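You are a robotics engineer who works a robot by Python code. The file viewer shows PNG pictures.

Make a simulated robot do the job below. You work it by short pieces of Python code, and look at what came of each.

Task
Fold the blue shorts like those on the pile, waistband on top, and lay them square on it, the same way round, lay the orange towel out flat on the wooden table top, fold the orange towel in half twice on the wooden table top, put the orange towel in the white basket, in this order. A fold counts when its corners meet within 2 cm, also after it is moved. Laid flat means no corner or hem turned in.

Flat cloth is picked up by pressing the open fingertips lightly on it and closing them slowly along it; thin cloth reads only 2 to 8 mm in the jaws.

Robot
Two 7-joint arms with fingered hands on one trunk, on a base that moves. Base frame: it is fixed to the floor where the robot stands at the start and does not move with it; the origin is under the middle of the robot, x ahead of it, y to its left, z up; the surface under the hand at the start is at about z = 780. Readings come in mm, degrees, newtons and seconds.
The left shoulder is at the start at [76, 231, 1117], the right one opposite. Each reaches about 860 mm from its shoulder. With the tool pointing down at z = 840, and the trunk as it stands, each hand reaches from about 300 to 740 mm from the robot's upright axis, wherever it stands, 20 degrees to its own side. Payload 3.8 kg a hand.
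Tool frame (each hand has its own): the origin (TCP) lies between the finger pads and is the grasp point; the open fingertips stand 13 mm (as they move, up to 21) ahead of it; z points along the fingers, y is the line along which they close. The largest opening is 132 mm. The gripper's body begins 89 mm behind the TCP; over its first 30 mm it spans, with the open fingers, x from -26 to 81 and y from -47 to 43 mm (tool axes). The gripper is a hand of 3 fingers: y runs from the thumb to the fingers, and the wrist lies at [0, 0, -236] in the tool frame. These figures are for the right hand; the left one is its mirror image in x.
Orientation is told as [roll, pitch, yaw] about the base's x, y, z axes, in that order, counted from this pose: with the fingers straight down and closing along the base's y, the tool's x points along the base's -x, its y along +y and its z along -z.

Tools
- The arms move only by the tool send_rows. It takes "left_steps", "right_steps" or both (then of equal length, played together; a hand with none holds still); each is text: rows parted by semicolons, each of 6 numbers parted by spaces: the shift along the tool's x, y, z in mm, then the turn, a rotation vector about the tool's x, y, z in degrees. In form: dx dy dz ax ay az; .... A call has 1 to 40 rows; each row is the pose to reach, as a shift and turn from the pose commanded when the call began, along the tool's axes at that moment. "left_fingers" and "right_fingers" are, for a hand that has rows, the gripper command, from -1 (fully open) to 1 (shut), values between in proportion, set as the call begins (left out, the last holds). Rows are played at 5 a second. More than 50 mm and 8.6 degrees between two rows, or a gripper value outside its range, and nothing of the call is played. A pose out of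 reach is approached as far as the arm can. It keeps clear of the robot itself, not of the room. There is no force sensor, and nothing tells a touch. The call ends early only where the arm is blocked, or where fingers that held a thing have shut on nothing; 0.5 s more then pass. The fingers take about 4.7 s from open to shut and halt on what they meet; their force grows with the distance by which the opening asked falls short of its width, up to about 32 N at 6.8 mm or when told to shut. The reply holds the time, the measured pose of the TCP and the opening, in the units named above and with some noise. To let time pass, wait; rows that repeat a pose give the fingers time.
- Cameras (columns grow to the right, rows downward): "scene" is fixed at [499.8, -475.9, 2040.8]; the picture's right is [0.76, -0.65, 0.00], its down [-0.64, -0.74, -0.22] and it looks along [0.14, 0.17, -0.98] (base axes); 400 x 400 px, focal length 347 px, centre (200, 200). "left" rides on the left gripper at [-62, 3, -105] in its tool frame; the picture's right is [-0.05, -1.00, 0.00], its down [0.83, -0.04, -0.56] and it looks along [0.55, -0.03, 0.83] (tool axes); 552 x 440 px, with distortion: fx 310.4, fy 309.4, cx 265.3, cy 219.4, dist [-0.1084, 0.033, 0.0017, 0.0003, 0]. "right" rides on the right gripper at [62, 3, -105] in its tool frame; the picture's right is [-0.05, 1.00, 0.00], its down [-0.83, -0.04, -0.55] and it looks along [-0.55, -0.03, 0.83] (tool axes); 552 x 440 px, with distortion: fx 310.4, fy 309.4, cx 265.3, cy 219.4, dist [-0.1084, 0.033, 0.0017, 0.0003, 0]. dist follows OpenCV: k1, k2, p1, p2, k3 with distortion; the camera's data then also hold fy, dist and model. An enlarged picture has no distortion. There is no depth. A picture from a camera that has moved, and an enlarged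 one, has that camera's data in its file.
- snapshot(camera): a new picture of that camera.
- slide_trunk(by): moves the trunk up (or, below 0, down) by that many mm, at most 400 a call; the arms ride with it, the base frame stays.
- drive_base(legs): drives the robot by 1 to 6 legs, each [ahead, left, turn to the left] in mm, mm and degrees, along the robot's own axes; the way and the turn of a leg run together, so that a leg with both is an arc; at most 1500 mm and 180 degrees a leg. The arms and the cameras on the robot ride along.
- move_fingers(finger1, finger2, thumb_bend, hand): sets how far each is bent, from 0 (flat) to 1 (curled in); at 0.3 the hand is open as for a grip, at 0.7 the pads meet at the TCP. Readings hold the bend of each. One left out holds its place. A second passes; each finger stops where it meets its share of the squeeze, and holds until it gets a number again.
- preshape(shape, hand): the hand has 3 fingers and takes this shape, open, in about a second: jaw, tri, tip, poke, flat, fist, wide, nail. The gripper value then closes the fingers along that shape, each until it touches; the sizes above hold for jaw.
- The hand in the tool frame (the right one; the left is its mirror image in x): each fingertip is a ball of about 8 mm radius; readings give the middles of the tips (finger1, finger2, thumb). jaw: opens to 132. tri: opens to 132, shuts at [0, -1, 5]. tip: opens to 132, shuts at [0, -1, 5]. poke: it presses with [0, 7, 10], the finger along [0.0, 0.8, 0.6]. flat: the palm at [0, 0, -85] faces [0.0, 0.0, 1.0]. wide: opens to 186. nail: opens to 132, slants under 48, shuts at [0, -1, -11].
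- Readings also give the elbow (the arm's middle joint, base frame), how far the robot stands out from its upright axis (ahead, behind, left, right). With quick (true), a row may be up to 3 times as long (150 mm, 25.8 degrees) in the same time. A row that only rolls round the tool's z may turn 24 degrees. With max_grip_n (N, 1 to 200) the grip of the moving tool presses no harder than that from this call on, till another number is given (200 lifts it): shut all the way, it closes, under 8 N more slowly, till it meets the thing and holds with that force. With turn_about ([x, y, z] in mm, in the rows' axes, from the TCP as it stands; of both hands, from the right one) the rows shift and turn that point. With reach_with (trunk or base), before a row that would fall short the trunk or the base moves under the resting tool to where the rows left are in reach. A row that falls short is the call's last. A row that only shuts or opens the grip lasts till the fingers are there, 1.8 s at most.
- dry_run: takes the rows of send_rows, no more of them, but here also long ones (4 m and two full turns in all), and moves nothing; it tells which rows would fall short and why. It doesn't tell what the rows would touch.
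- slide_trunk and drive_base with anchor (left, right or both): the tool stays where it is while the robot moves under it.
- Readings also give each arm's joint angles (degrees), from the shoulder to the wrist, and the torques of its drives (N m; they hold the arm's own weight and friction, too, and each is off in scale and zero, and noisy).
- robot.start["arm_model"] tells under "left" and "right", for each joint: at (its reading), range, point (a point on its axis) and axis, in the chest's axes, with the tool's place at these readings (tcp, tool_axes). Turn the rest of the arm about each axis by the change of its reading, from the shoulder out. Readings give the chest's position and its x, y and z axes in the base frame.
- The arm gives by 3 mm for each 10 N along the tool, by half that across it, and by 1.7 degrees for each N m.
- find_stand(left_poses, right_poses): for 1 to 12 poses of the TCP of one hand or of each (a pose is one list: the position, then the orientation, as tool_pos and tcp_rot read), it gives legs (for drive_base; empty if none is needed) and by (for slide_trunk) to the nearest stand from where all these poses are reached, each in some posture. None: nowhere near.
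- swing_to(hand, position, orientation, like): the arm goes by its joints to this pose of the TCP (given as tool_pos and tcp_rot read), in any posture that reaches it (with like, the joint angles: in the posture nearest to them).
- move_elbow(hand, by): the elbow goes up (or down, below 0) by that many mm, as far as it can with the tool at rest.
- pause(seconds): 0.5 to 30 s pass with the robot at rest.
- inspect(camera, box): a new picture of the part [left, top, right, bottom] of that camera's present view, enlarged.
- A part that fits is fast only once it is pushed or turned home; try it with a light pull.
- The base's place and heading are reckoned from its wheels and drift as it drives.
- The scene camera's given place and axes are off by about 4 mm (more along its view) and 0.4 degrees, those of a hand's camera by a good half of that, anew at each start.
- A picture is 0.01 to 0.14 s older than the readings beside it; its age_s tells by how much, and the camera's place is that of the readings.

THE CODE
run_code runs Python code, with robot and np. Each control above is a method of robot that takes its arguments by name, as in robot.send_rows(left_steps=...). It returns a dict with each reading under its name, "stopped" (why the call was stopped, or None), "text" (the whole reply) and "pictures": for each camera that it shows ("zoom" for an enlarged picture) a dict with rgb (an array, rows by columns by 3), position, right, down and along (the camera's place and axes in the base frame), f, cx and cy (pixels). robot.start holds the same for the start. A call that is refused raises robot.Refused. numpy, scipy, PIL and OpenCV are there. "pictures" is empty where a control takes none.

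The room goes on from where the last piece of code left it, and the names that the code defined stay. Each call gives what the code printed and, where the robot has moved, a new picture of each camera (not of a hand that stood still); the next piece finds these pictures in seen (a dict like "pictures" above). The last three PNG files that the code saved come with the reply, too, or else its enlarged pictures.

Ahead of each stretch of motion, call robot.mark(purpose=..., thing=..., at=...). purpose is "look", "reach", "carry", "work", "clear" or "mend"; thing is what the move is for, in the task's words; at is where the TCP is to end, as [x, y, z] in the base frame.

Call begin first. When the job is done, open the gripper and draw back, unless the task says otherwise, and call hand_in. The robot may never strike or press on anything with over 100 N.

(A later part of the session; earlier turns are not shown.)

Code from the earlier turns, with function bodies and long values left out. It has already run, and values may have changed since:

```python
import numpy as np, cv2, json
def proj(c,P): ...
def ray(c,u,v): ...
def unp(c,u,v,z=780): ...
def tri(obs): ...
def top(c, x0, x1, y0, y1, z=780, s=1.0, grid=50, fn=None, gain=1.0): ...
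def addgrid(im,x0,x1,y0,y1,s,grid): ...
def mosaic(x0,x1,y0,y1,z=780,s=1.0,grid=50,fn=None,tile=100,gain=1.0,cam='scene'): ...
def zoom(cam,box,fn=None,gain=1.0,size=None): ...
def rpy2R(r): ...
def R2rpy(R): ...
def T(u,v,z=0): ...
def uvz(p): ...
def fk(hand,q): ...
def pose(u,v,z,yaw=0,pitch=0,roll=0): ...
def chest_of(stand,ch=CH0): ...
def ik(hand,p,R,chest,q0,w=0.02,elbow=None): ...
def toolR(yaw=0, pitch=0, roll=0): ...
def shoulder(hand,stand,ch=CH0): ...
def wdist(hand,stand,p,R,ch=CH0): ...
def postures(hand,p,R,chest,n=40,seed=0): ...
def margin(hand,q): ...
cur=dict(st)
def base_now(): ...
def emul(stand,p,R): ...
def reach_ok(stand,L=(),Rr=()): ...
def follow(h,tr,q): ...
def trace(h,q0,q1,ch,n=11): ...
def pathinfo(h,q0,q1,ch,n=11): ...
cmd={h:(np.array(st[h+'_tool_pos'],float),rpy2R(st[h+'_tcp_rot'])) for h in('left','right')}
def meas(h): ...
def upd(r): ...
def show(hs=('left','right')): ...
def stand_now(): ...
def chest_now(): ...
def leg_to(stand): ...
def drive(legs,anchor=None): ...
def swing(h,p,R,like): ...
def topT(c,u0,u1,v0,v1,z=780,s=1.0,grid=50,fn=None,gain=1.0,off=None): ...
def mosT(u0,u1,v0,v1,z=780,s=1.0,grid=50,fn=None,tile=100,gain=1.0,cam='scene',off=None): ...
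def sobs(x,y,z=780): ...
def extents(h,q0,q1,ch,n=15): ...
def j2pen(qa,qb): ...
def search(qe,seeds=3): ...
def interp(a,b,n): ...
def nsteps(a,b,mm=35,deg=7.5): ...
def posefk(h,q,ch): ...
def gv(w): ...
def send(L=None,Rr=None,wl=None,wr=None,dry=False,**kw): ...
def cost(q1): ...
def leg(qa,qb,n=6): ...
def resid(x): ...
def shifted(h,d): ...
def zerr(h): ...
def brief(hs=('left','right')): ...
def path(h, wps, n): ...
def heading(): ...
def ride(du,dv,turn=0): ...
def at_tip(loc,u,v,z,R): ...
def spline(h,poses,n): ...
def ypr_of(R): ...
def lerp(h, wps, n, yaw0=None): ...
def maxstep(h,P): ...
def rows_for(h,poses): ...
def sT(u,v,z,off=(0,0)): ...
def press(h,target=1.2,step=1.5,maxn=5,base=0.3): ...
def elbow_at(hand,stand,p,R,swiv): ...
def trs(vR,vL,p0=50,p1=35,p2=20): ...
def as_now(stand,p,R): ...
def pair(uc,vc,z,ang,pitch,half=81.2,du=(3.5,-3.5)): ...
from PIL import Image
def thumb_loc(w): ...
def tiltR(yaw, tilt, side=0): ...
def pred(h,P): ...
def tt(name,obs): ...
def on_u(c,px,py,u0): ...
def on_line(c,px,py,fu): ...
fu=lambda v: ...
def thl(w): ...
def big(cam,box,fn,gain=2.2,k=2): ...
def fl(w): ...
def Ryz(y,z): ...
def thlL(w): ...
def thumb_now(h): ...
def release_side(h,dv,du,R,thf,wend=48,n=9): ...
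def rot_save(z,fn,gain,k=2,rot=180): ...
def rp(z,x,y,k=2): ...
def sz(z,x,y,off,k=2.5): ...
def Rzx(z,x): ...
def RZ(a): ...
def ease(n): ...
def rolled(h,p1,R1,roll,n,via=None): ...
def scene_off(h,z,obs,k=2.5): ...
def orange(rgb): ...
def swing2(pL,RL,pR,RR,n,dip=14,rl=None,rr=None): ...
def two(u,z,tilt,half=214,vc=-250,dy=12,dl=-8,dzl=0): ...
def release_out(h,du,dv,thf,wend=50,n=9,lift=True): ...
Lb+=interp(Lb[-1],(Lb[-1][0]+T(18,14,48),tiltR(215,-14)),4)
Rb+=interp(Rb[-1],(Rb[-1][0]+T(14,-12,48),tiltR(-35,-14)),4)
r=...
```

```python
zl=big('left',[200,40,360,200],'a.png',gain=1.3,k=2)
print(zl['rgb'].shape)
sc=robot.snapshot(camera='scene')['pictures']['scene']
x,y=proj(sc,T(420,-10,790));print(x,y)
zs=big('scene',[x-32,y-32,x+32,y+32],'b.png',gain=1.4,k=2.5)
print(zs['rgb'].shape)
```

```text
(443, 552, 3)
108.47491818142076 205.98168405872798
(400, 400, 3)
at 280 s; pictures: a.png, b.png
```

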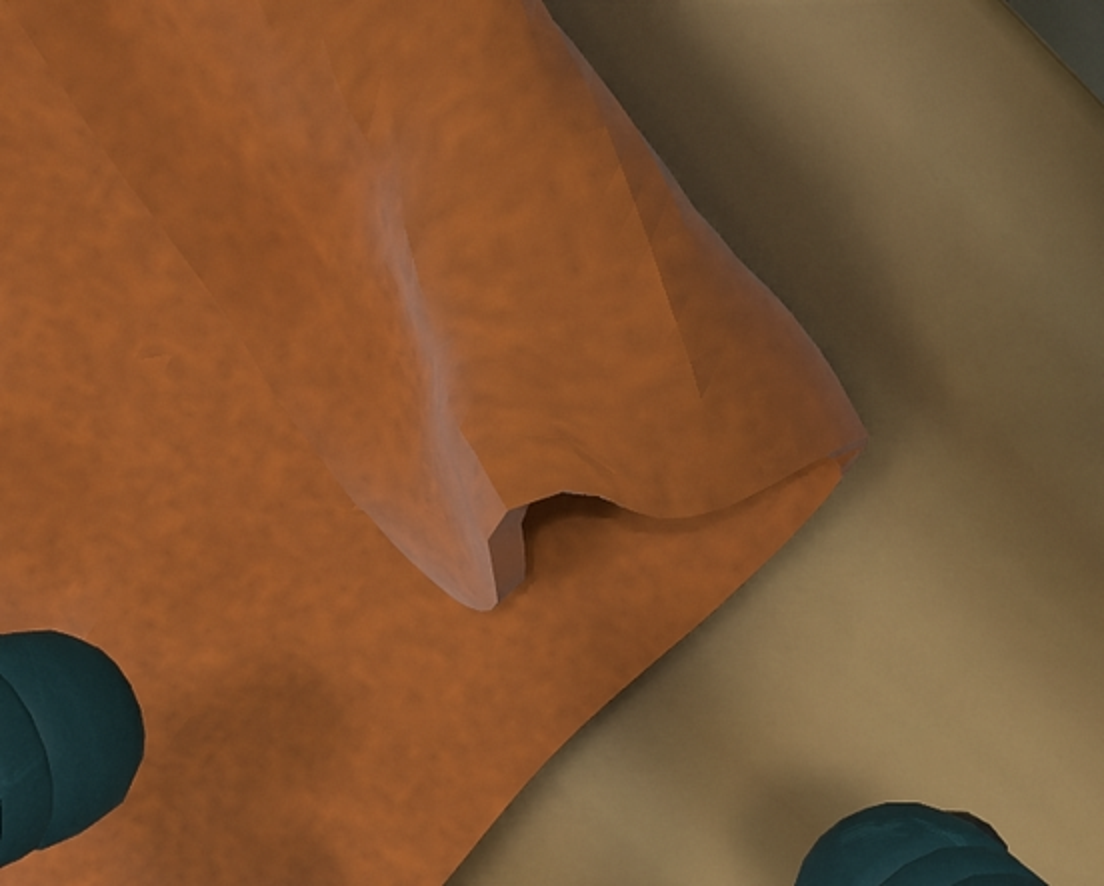

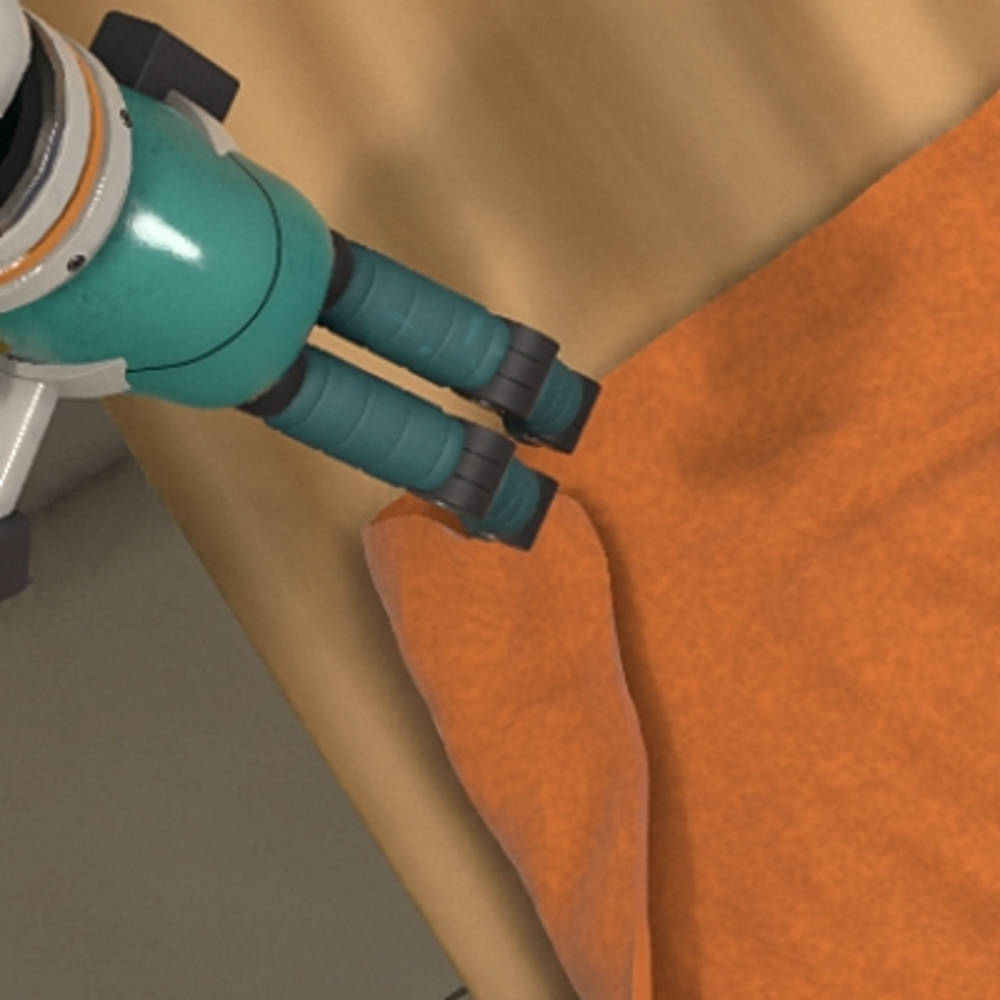

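```python
for z in (782,786,790):
    print(z,'fold end L',uvz(unp(zl,862/2,445/2,z)).round(1),'S',uvz(unp(zs,365/2.5,528/2.5,z)).round(1))
for z in (784,790,796,802,810):
    print(z,'tip L',uvz(unp(zl,490/2,607/2,z)).round(1),'S',uvz(unp(zs,568/2.5,494/2.5,z)).round(1),' ridge',uvz(unp(zl,505/2,512/2,z)).round(1),'ridge back',uvz(unp(zl,385/2,190/2,z)).round(1),'valley',uvz(unp(zl,660/2,515/2,z)).round(1))
cl=robot.snapshot(camera='left')['pictures']['left']
print('FL corner L',uvz(unp(cl,383/2,570/2,783)).round(1))
print(uvz(cl['position']))
mosT(320,480,-150,50,z=790,s=5,fn='a.png',cam='left',grid=20,gain=1.3,tile=150);
```

```text
782 fold end L [396.2  14.6 782. ] S [389.7   8.9 782. ]
786 fold end L [395.3  14.  786. ] S [390.3   7.6 786. ]
790 fold end L [394.5  13.4 790. ] S [390.8   6.2 790. ]
784 tip L [439.2  -5.2 784. ] S [433.9 -11.7 784. ]  ridge [428.8 -11.1 784. ] ridge back [410.4 -43.1 784. ] valley [416.6   2.9 784. ]
790 tip L [436.6  -5.4 790. ] S [434.5 -13.7 790. ]  ridge [426.5 -11.1 790. ] ridge back [408.7 -42.1 790. ] valley [414.7   2.4 790. ]
796 tip L [434.   -5.6 796. ] S [435.  -15.6 796. ]  ridge [424.2 -11.2 796. ] ridge back [407.  -41.2 796. ] valley [412.8   1.9 796. ]
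802 tip L [431.3  -5.9 802. ] S [435.6 -17.5 802. ]  ridge [421.9 -11.2 802. ] ridge back [405.3 -40.2 802. ] valley [410.9   1.4 802. ]
810 tip L [427.8  -6.2 810. ] S [436.3 -20.1 810. ]  ridge [418.9 -11.3 810. ] ridge back [403.  -38.9 810. ] valley [4.083e+02 7.000e-01 8.100e+02]
FL corner L [598.8  23.8 783. ]
[356.92934975 -12.67593325 972.1       ]
at 280 s; pictures: a.png
```

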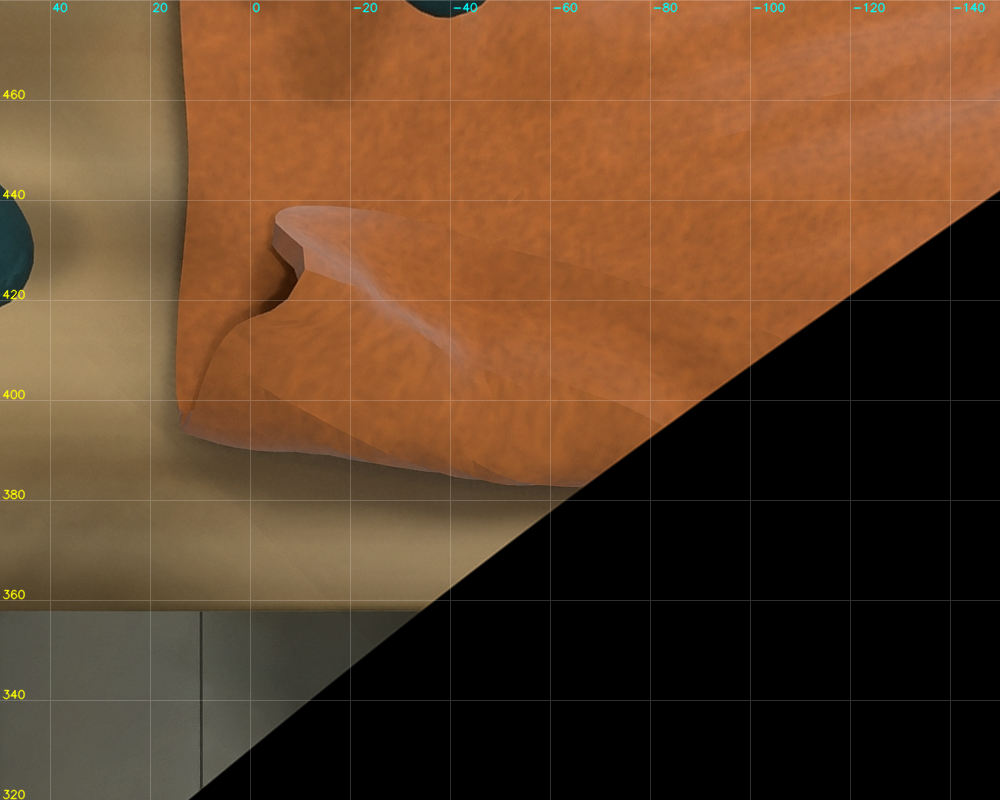

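```python
ch=chest_now();print(ch)
print([k for k in cur])
o=follow('left',[(ch,)+cmd['left']],np.array(cur['left_joint angles'],float));print([uvz(p).round() for p in o[0][2]])
for j in robot.start['arm_model']['left'] if isinstance(robot.start['arm_model']['left'],list) else robot.start['arm_model']['left'].items(): print(j)
print(cur['text'][-1500:])
```

```text
(array([  82.8, -277.6, 1183.7]), array([[ 0.9865,  0.1128,  0.1187],
       [-0.112 ,  0.9936, -0.0134],
       [-0.1194,  0.    ,  0.9928]]))
['stopped', 'text', 'time', 'left_tool_pos', 'left_tcp_rot', 'left_gripper_width', 'left_shape', 'left_bend', 'left_fingertips', 'left_joint angles', 'left_joint torques', 'left_elbow', 'right_tool_pos', 'right_tcp_rot', 'right_gripper_width', 'right_shape', 'right_bend', 'right_fingertips', 'right_joint angles', 'right_joint torques', 'right_elbow', 'trunk travel left (down, up)', 'robot x, y, heading', 'stands out', 'chest position', 'chest axes', 'pictures', 'arm_model', "left joints allow a turn about the tool's z of", "right joints allow a turn about the tool's z of", 'right hand out of reach, approached as far as the arm can']
[array([ 133.,  -93., 1181.]), array([ 154.,  -27., 1192.]), array([ 176.,   65., 1211.]), array([ 252.,  277., 1241.]), array([ 312.,  215., 1190.]), array([ 389.,   52., 1099.]), array([ 396.,   41., 1045.])]
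('at', [158.53, -21.37, 111.97, 92.17, 68.01, 107.24, -129.13])
('range', [[-66.0, 170.0], [-23.0, 147.0], [-147.0, 147.0], [2.0, 144.0], [-164.0, 164.0], [-115.0, 115.0], [-172.0, 172.0]])
('point', [[20.0, 173.9, 0.0], [27.5, 231.3, 37.6], [55.1, 152.9, 87.0], [136.3, -13.1, 220.0], [197.6, 21.2, 290.8], [308.6, 143.5, 407.7], [331.5, 143.6, 357.7]])
('axis', [[0.0, -0.9553, -0.2955], [-0.9306, -0.1081, 0.3496], [-0.2861, 0.8106, -0.511], [-0.7777, 0.1151, 0.618], [-0.5485, -0.6046, -0.5776], [-0.576, 0.774, -0.2631], [-0.4164, -0.0008, 0.9092]])
('slides', [False, False, False, False, False, False, False])
('tcp', [407.0, 143.7, 192.8])
('tool_axes', [[-0.9092, -0.0028, -0.4164], [-0.0029, 1.0, -0.0005], [0.4164, 0.0008, -0.9092]])
time: 279.6
left_tool_pos: [418.9, -43.0, 870.0]
left_tcp_rot: [14.1, 0.0, -151.5]
left_gripper_width: 50.6
left_shape: jaw
left_bend: [0.55, 0.55, 0.55]
left_fingertips: [[-11.3, 33.0, 5.3], [11.7, 32.8, 4.9], [0.2, -33.5, 3.6]]
left_joint angles: [70.3, 95.1, -89.4, 140.9, 70.9, -49.3, 11.7]
left_joint torques: [8.76, 5.04, 4.5, 1.77, 0.04, 0.22, 0.04]
left_elbow: [280.9, 246.9, 1241.0]
right_tool_pos: [373.0, -531.6, 874.7]
right_tcp_rot: [14.2, -0.1, -41.5]
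right_gripper_width: 50.4
right_shape: jaw
right_bend: [0.55, 0.54, 0.55]
right_fingertips: [[12.3, 33.2, 5.3], [-11.7, 33.5, 4.7], [0.0, -33.9, 4.2]]
right_joint angles: [72.9, 84.9, -87.1, 141.7, 67.6, -55.6, 23.5]
right_joint torques: [10.32, 4.05, 4.26, 0.96, 0.06, 0.24, 0.03]
right_elbow: [211.0, -821.1, 1219.1]
left joints allow a turn about the tool's z of: [180.0, -160.0]
right joints allow a turn about the tool's z of: [150.0, -200.0]
trunk travel left (down, up): [-482.0, 0.0]
robot x, y, heading: [100.7, -279.7, -6.3]
stands out: [350.0, 280.0, 620.0, 600.0]
chest position: [82.8, -277.6, 1183.7]
chest axes: [[0.9865, -0.112, -0.1194], [0.1128, 0.9936, 0.0], [0.1187, -0.0134, 0.9928]]
at 280 s; pictures: none, as the robot has not moved
```

```python
off=(5.5,6)
zl2=big('left',[130,0,330,160],'a.png',gain=1.3,k=2)
def curve_tri(cA,ptsA,kA,cB,ptsB,kB,offB=(0,0),zs_=np.arange(780,840,0.5)):
    cb=dict(cB);cb['position']=cB['position']+T(*offB)
    B=np.array(ptsB,float)/kB
    Bd=np.concatenate([np.linspace(a,b,50) for a,b in zip(B,B[1:])])
    for x,y in ptsA:
        best=None
        for z in zs_:
            P=unp(cA,x/kA,y/kA,z);d=np.linalg.norm(Bd-proj(cb,P),axis=1).min()
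            if best is None or d<best[0]: best=(d,P)
        print((x,y),uvz(best[1]).round(1),round(best[0],2))
curve_tri(cl,[(500,268),(480,250),(440,200),(400,150),(360,80),(325,15)],2,zs,[(568,494),(590,520),(605,555),(608,590),(622,670),(636,715),(647,770),(648,850),(648,950),(650,1000)],2.5,off)
```

```text
(500, 268) [439.8 -20.  786. ] 0.13
(480, 250) [438.  -28.1 789.5] 0.18
(440, 200) [431.5 -45.8 795. ] 0.27
(400, 150) [426.8 -62.8 797. ] 0.22
(360, 80) [418.4 -82.1 797.5] 0.29
(325, 15) [409.9 -97.5 800. ] 0.15
at 280 s; pictures: a.png
```

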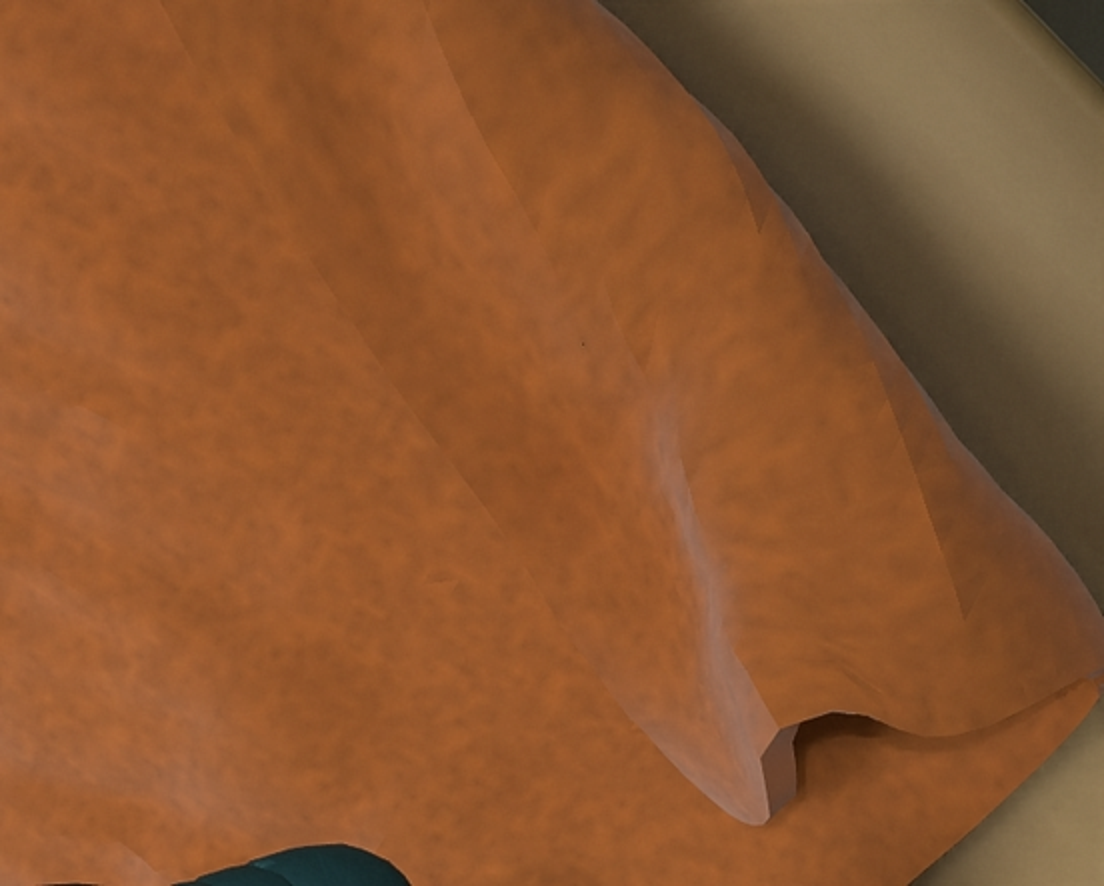

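```python
robot.mark(purpose='mend',thing='orange towel',at=T(412,-78,805).tolist())
r=upd(robot.drive_base(legs=[[-110,0,0]],anchor='both'))
print(r['stopped'],stand_now())
for h in cmd: cmd[h]=meas(h)
show()
RLc=tiltR(238,-8);RRp=tiltR(-35,0)
Lp=spline('left',[at_tip(fl(60),440,-70,835,RLc),at_tip(fl(60),436,-92,799,RLc)],[4,4])
Rp=spline('right',[(T(500,-330,845),tiltR(-35,-3)),(T(510,-290,802),RRp)],[5,3])
print(maxstep('left',Lp),maxstep('right',Rp));pred('left',Lp);pred('right',Rp)
```

```text
None (np.float64(22.222607330557896), np.float64(-266.5980602394395), 0.0)
t 282.8 stopped None base [-8.1, -267.4, -6.5] chest [-25.8, -265.5, 1183.4]
left uvz [421.7   5.1 870.3] err [0. 0. 0.] 0.0 w 50.6 q [76.0, 83.0, -88.0, 120.0, 85.0, -52.0, -1.0] elb [ 205.  253. 1223.]
   tips [[-11.3, 33.0, 5.3], [11.7, 32.8, 4.9], [0.2, -33.5, 3.6]] tq [11.15, 5.1, 5.85, 1.44, -0.02, 0.27, 0.08]
right uvz [ 431.2 -485.7  874.7] err [0. 0. 0.] 0.0 w 50.4 q [78.0, 76.0, -86.0, 120.0, 82.0, -56.0, 8.0] elb [ 241. -764. 1211.]
   tips [[12.3, 33.2, 5.3], [-11.7, 33.5, 4.7], [0.0, -33.9, 4.2]] tq [13.05, 3.94, 5.41, -0.27, 0.11, 0.3, -0.06]
(np.float64(19.9), np.float64(5.9)) (np.float64(44.8), np.float64(2.2))
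left [417. -12. 861.] [ 77.  80. -88. 121.  80. -54.  11.] 0.0 elb [ 219.  244. 1215.]
left [413. -27. 852.] [ 76.  76. -88. 122.  76. -56.  22.] 0.0 elb [ 234.  235. 1206.]
left [410. -40. 843.] [ 76.  73. -88. 122.  73. -59.  32.] 0.0 elb [ 248.  224. 1196.]
left [408. -50. 835.] [ 76.  70. -88. 121.  72. -62.  40.] 0.0 elb [ 260.  214. 1187.]
left [406. -58. 826.] [ 75.  68. -89. 121.  70. -61.  42.] 0.0 elb [ 265.  209. 1180.]
left [405. -64. 817.] [ 75.  66. -89. 120.  69. -61.  43.] 0.0 elb [ 270.  204. 1173.]
left [404. -69. 808.] [ 74.  65. -90. 119.  67. -61.  44.] 0.0 elb [ 273.  200. 1166.]
left [404. -72. 799.] [ 73.  64. -90. 118.  66. -61.  45.] 0.0 elb [ 276.  197. 1160.]
left [404. -72. 799.] [ 73.  64. -90. 118.  66. -61.  45.] 0.0 elb [ 276.  197. 1160.]
right [ 450. -445.  873.] [ 81.  67. -86. 114.  82. -60.  12.] 0.0 elb [ 279. -729. 1201.]
right [ 468. -409.  868.] [ 83.  58. -86. 108.  83. -63.  14.] 0.0 elb [ 310. -693. 1193.]
right [ 482. -378.  861.] [ 85.  50. -87. 101.  84. -66.  14.] 0.0 elb [ 333. -656. 1185.]
right [ 493. -351.  854.] [ 86.  44. -87.  94.  85. -68.  14.] 0.0 elb [ 348. -622. 1177.]
right [ 500. -330.  845.] [ 87.  38. -87.  88.  87. -70.  13.] 0.0 elb [ 357. -591. 1170.]
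right [ 505. -313.  834.] [ 87.  34. -88.  82.  87. -70.  12.] 0.0 elb [ 362. -569. 1161.]
right [ 509. -299.  819.] [ 86.  30. -88.  77.  87. -71.  11.] 0.0 elb [ 364. -548. 1151.]
right [ 510. -290.  802.] [ 85.  26. -89.  73.  87. -70.  10.] 0.0 elb [ 364. -531. 1139.]
right [ 510. -290.  802.] [ 85.  26. -89.  73.  87. -70.  10.] 0.0 elb [ 364. -531. 1139.]
at 283 s; pictures: scene
```

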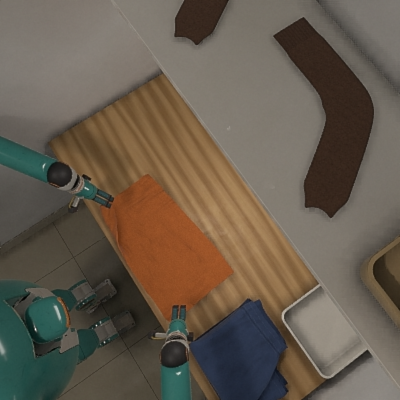

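```python
robot.mark(purpose='mend',thing='orange towel',at=Lp[-1][0].tolist())
Rp=spline('right',[(T(495,-335,845),tiltR(-35,-3)),(T(505,-295,799),tiltR(-35,1))],[5,4])
Lp=spline('left',[at_tip(fl(60),440,-70,835,RLc),at_tip(fl(60),436,-92,797,RLc)],[5,4])
send(L=Lp,Rr=Rp,wl=60);show()
```

```text
t 285.0 stopped None base [-8.1, -267.4, -6.5] chest [-25.4, -265.5, 1183.3]
left uvz [403.5 -71.9 796.6] err [-0.4  0.1  0.1] 0.1 w 59.8 q [73.0, 64.0, -90.0, 118.0, 66.0, -61.0, 45.0] elb [ 275.  197. 1157.]
   tips [[-12.0, 37.4, 4.0], [11.9, 37.9, 4.9], [-0.1, -38.7, 3.9]] tq [11.95, 4.17, 5.3, 2.51, -0.2, 0.27, 0.07]
right uvz [ 505.5 -295.2  799.3] err [ 0.5 -0.2  0.3] 0.0 w 50.4 q [85.0, 26.0, -88.0, 74.0, 86.0, -72.0, 10.0] elb [ 364. -534. 1136.]
   tips [[12.3, 33.2, 5.3], [-11.7, 33.5, 4.7], [0.0, -33.9, 4.2]] tq [19.04, 3.65, 4.95, 0.17, 0.01, 0.17, 0.05]
at 285 s; pictures: scene, right, left
```

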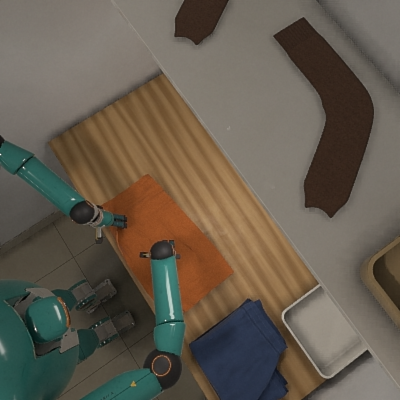

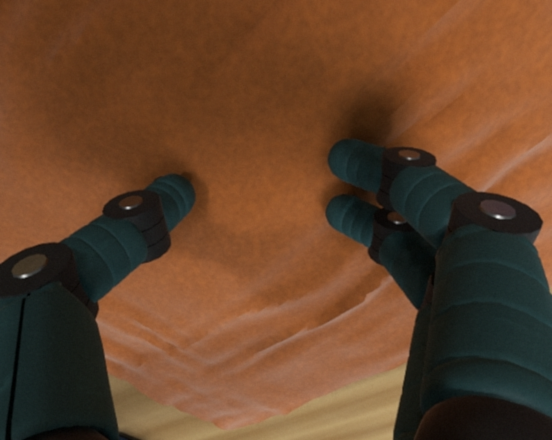

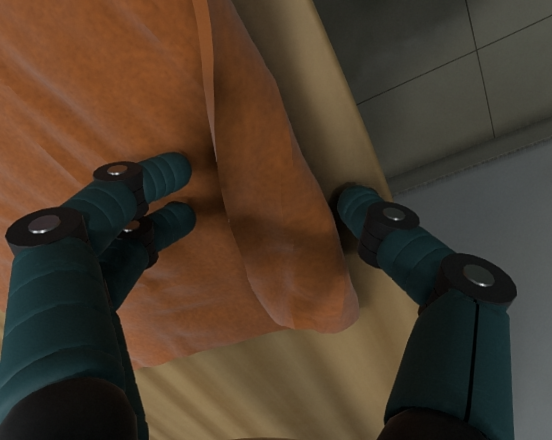

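```python
robot.mark(purpose='mend',thing='orange towel',at=T(365,-50,808).tolist())
P=[]
path=[(435,-92,796.5,-4,64),(433,-91,795,0,70),(429,-89,794,4,75),(423,-86,793.6,7,81),(416,-82,793.6,10,86),(409,-77,793.8,10,90),(403,-71,794.5,10,90)]
for u,v,z,t,w in path: P.append(at_tip(fl(w),u,v,z,tiltR(238,t)))
Rp=[shifted('right',(0,0,-d)) for d in (2,3.5,4,4,4,4,4)]
send(L=P,Rr=Rp,wl=90);show()
```

```text
t 286.8 stopped None base [-8.2, -267.4, -6.5] chest [-26.3, -265.3, 1183.6]
left uvz [359.3 -44.1 808.2] err [-0.6 -0.1 -0.1] 0.2 w 89.3 q [78.0, 61.0, -92.0, 115.0, 82.0, -73.0, 39.0] elb [ 290.  182. 1171.]
   tips [[-11.4, 52.5, 4.7], [12.9, 53.1, 4.6], [-0.5, -53.6, 3.6]] tq [12.55, 4.52, 5.44, 2.09, 0.12, -0.11, 0.04]
right uvz [ 505.2 -294.8  796.6] err [0.2 0.2 1.6] 0.3 w 49.5 q [84.0, 26.0, -89.0, 74.0, 86.0, -71.0, 10.0] elb [ 363. -534. 1134.]
   tips [[12.3, 33.2, 5.3], [-12.3, 33.0, 4.9], [0.0, -33.9, 4.2]] tq [17.27, 3.3, 3.82, 0.22, 0.12, 0.06, 0.0]
at 287 s; pictures: scene, left
```

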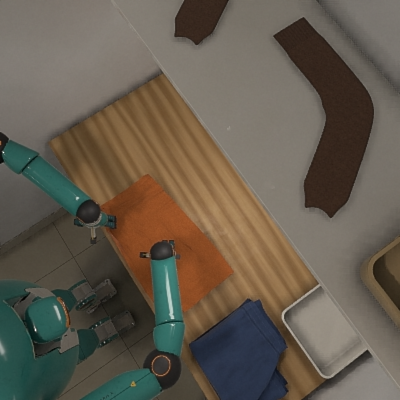

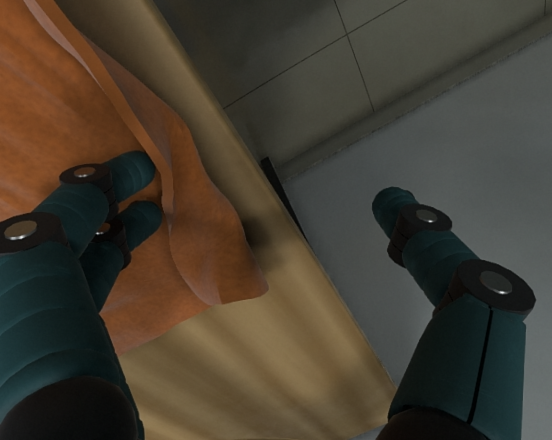

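```python
z=big('left',[80,110,320,330],'a.png',gain=1.5,k=2)
mosT(300,480,-170,50,z=790,s=4.5,fn='b.png',cam='left',grid=20,gain=1.5,tile=150);
```

```text
at 287 s; pictures: a.png, b.png
```

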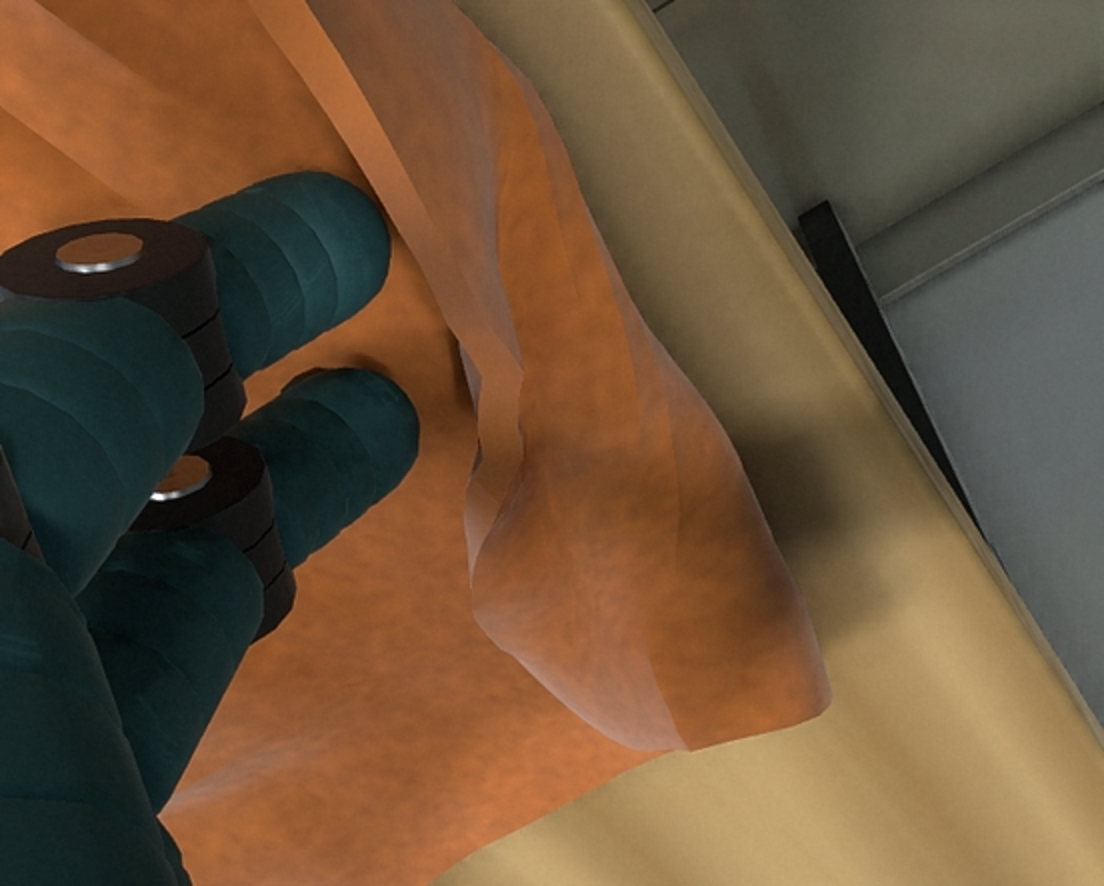

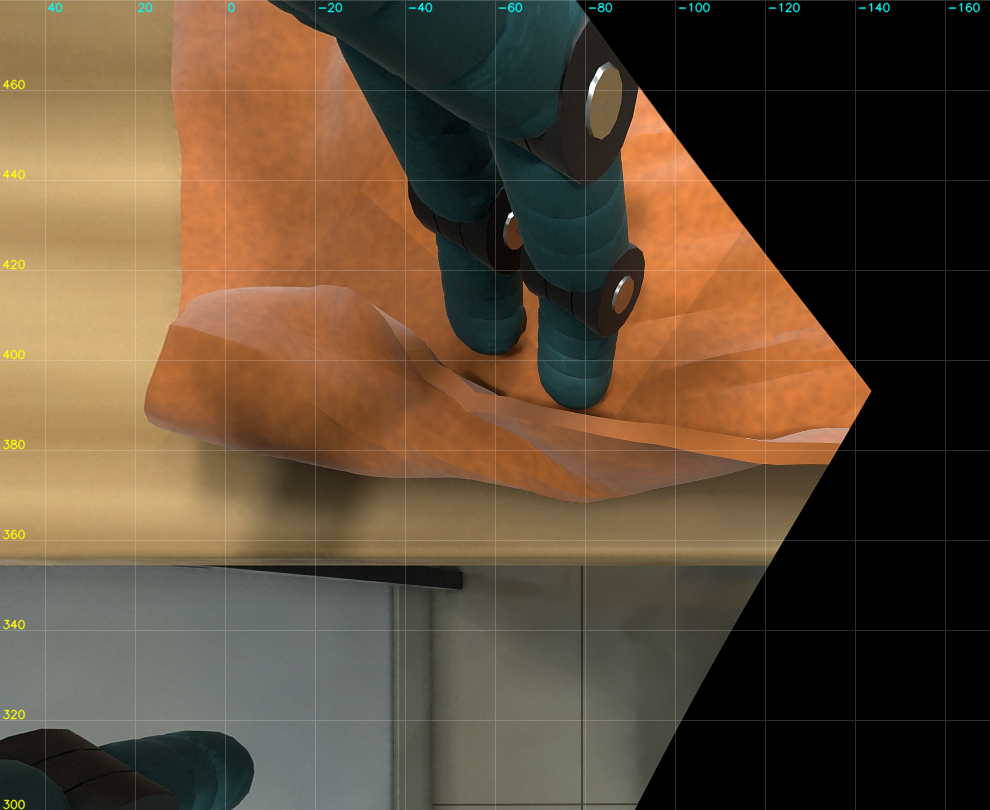

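```python
robot.mark(purpose='mend',thing='orange towel',at=T(300,10,808).tolist())
R_=tiltR(238,10)
P=spline('left',[at_tip(fl(90),383,-48,795,R_),at_tip(fl(90),362,-26,795,R_),at_tip(fl(90),345,-12,795,R_)],[3,3,3])
pred('left',P)
send(L=P);show(['left'])
z=big('left',[60,90,340,350],'a.png',gain=1.5,k=2)
```

```text
left [353. -36. 809.] [ 77.  63. -93. 117.  82. -73.  39.] 0.0 elb [ 284.  189. 1174.]
left [347. -29. 809.] [ 77.  65. -93. 118.  81. -72.  39.] 0.0 elb [ 278.  196. 1176.]
left [340. -21. 809.] [ 76.  66. -93. 120.  81. -72.  39.] 0.0 elb [ 272.  203. 1178.]
left [333. -13. 809.] [ 76.  68. -94. 121.  80. -72.  39.] 0.0 elb [ 265.  209. 1180.]
left [326.  -6. 809.] [ 75.  69. -94. 123.  79. -71.  39.] 0.0 elb [ 258.  216. 1182.]
left [319.   1. 809.] [ 75.  71. -94. 124.  79. -71.  38.] 0.0 elb [ 251.  221. 1185.]
left [313.   6. 809.] [ 75.  72. -95. 125.  78. -70.  38.] 0.0 elb [ 246.  226. 1186.]
left [307.  11. 809.] [ 74.  73. -95. 126.  78. -70.  38.] 0.0 elb [ 241.  230. 1188.]
left [302.  15. 809.] [ 74.  74. -95. 127.  77. -70.  39.] 0.0 elb [ 236.  233. 1189.]
left [302.  15. 809.] [ 74.  74. -95. 127.  77. -70.  39.] 0.0 elb [ 236.  233. 1189.]
t 289.1 stopped None base [-8.2, -267.4, -6.5] chest [-26.2, -265.5, 1183.6]
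left uvz [301.7  14.5 809. ] err [-0.2 -0.4  0.2] 0.1 w 89.3 q [73.0, 74.0, -94.0, 127.0, 77.0, -70.0, 39.0] elb [ 236.  233. 1188.]
   tips [[-11.4, 52.5, 4.7], [12.9, 53.1, 4.6], [-0.5, -53.6, 3.6]] tq [10.13, 5.36, 4.71, 2.46, -0.06, -0.04, -0.02]
at 289 s; pictures: scene, left, a.png
```

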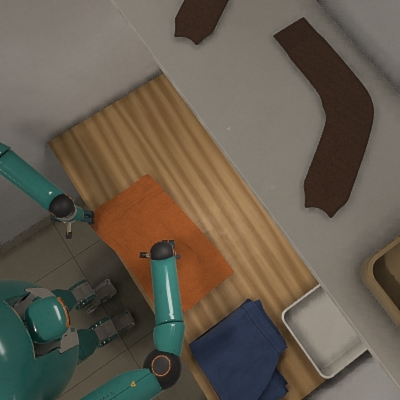

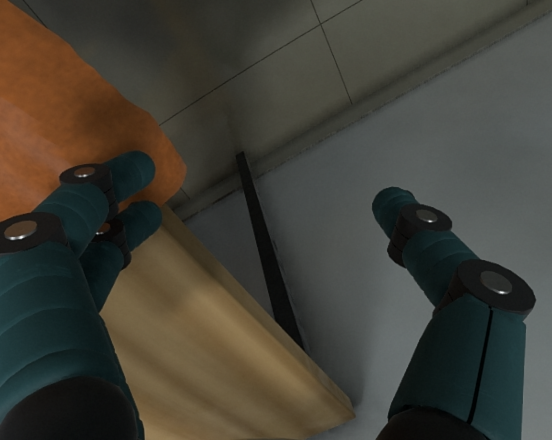

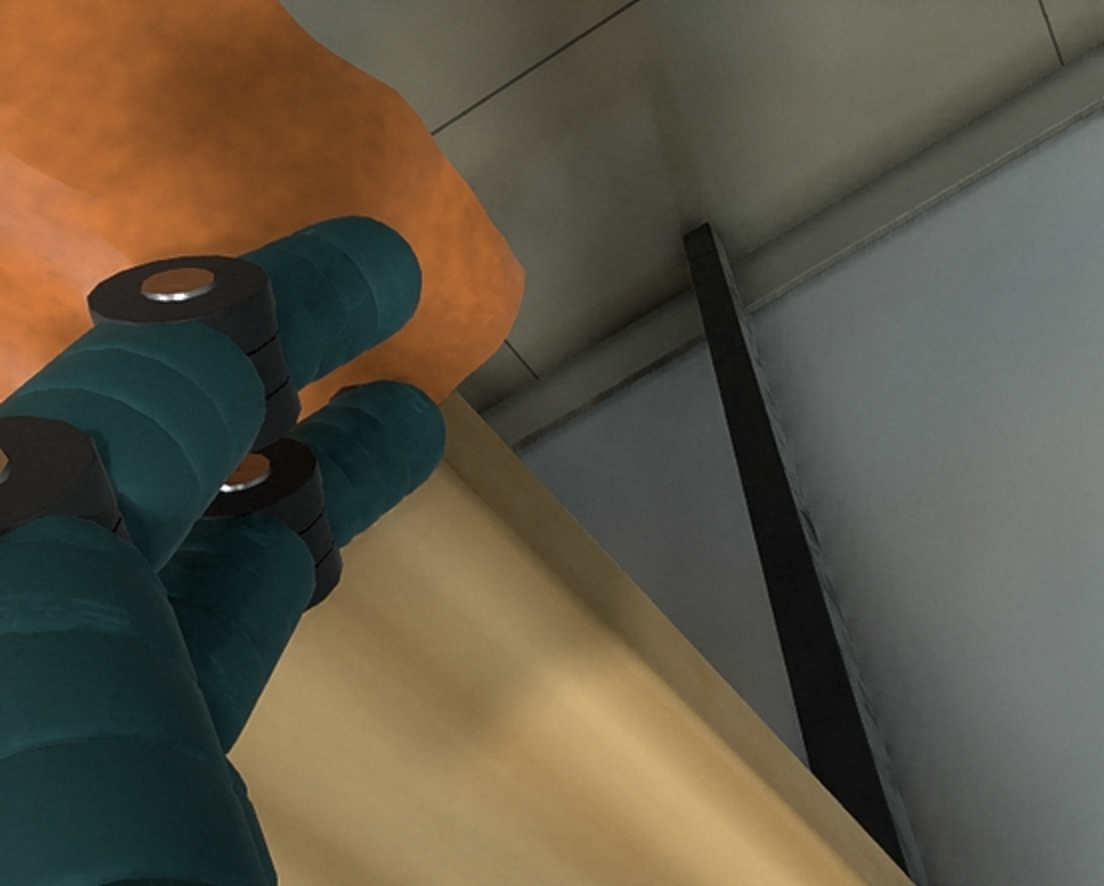

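```python
raw=mosT(280,780,-620,200,z=782,s=1.3,fn='a.png')
mosT(280,480,-200,60,z=782,s=4,fn='b.png',cam='left',grid=20,gain=1.5,tile=150);
```

```text
at 289 s; pictures: a.png, b.png
```

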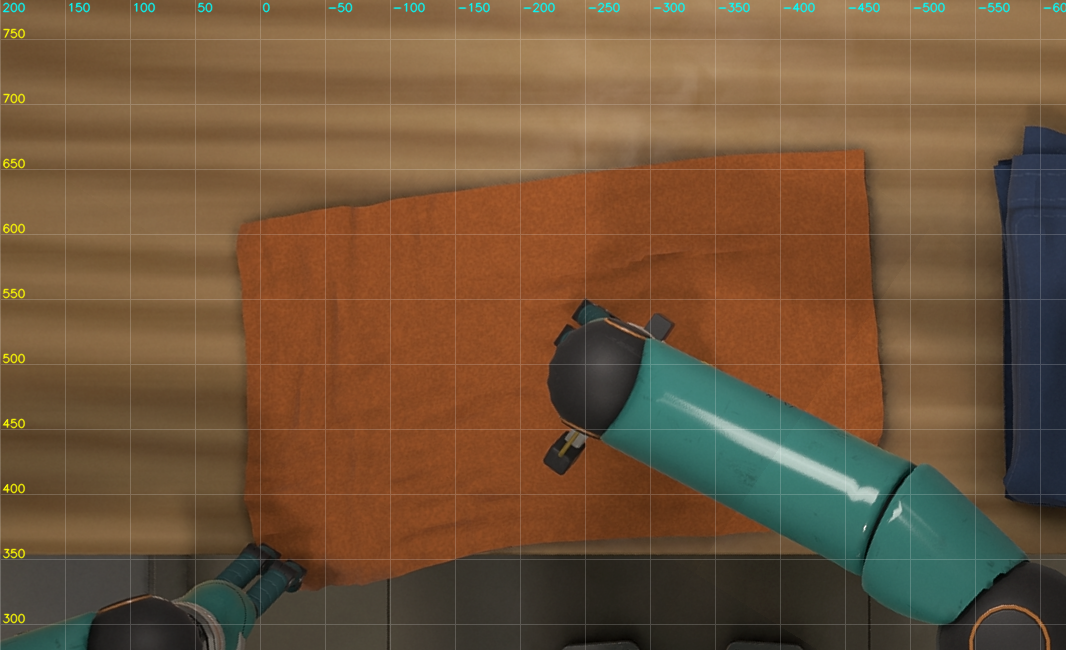

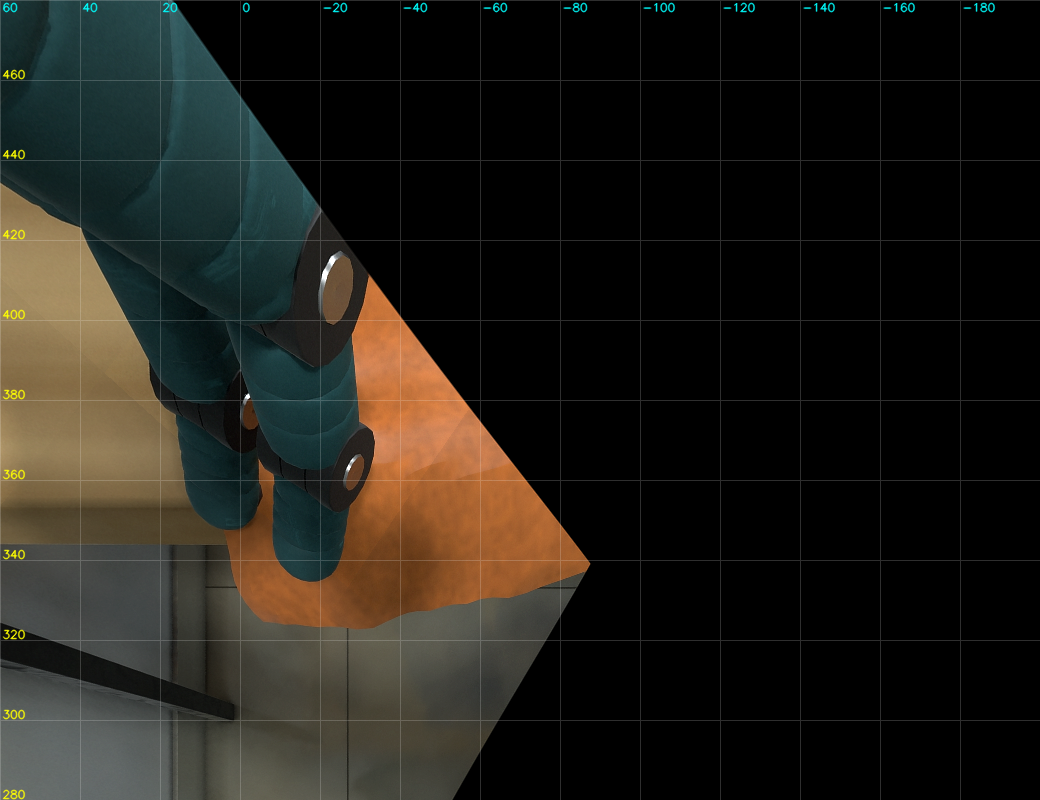

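```python
robot.mark(purpose='work',thing='orange towel',at=T(470,-20,795).tolist())
P=spline('left',[(T(345,8,835),tiltR(240,6)),(T(440,-15,832),tiltR(245,2)),(T(470,-20,795.3),tiltR(248,1))],[3,4,5])
print(maxstep('left',P))
send(L=P,wl=50);show(['left'])
press('left',1.0,base=0)
```

```text
(np.float64(29.4), np.float64(1.6))
t 292.0 stopped None base [-8.1, -267.4, -6.5] chest [-25.8, -265.6, 1183.3]
left uvz [469.8 -19.8 796.1] err [-0.2  0.2  0.8] 0.1 w 49.0 q [77.0, 60.0, -90.0, 96.0, 84.0, -65.0, 32.0] elb [ 294.  178. 1164.]
   tips [[-12.5, 31.6, 5.4], [11.7, 32.3, 5.3], [-0.3, -34.1, 4.0]] tq [14.16, 5.36, 5.63, 1.87, -0.04, 0.05, 0.07]
left z 794.5 err 0.5 [14.14, 4.19, 5.99, 1.29]
left z 793.7 err 1.1 [13.59, 4.66, 5.75, 2.0]
at 293 s; pictures: scene, left
```

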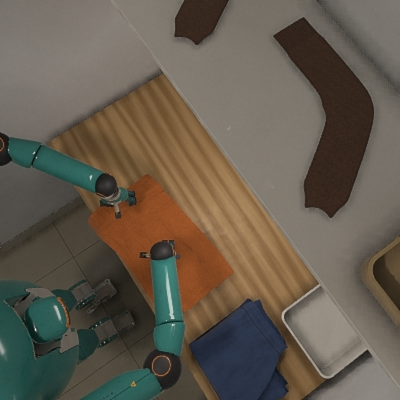

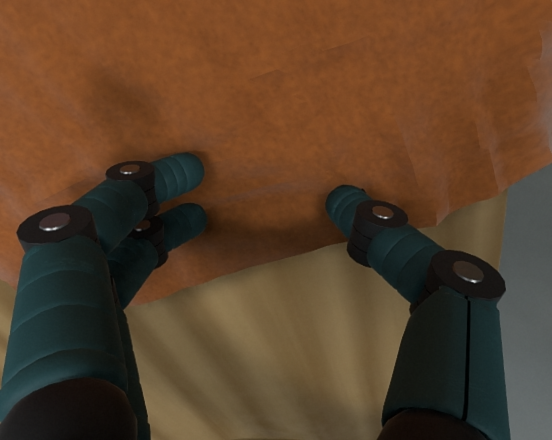

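```python
robot.mark(purpose='work',thing='orange towel',at=T(525,-20,794).tolist())
zl_=cmd['left'][0][2];zr_=cmd['right'][0][2]
L=spline('left',[(T(525,-19,zl_),tiltR(244,1))],[8])
R_=spline('right',[(T(520,-295,zr_),tiltR(-39,1))],[8])
send(L=L,Rr=R_);show()
raw=mosT(280,780,-620,200,z=782,s=1.3,fn='a.png')
```

```text
t 295.0 stopped None base [-8.1, -267.4, -6.5] chest [-26.3, -265.4, 1183.3]
left uvz [524.2 -19.2 794.5] err [-0.8 -0.2  0.8] 0.2 w 49.6 q [77.0, 53.0, -88.0, 81.0, 88.0, -67.0, 18.0] elb [ 314.  150. 1152.]
   tips [[-11.0, 33.1, 5.2], [11.9, 33.2, 4.9], [-0.3, -34.1, 4.0]] tq [15.51, 4.07, 5.35, 0.51, -0.15, 0.2, 0.03]
right uvz [ 519.  -294.4  796.3] err [-1.   0.6  1.3] 0.3 w 50.0 q [84.0, 25.0, -88.0, 69.0, 87.0, -72.0, 10.0] elb [ 364. -525. 1131.]
   tips [[12.3, 33.2, 5.3], [-12.3, 33.0, 4.9], [0.0, -33.9, 4.2]] tq [17.88, 3.13, 3.82, -1.0, -0.13, 0.2, 0.04]
at 295 s; pictures: scene, right, left, a.png
```

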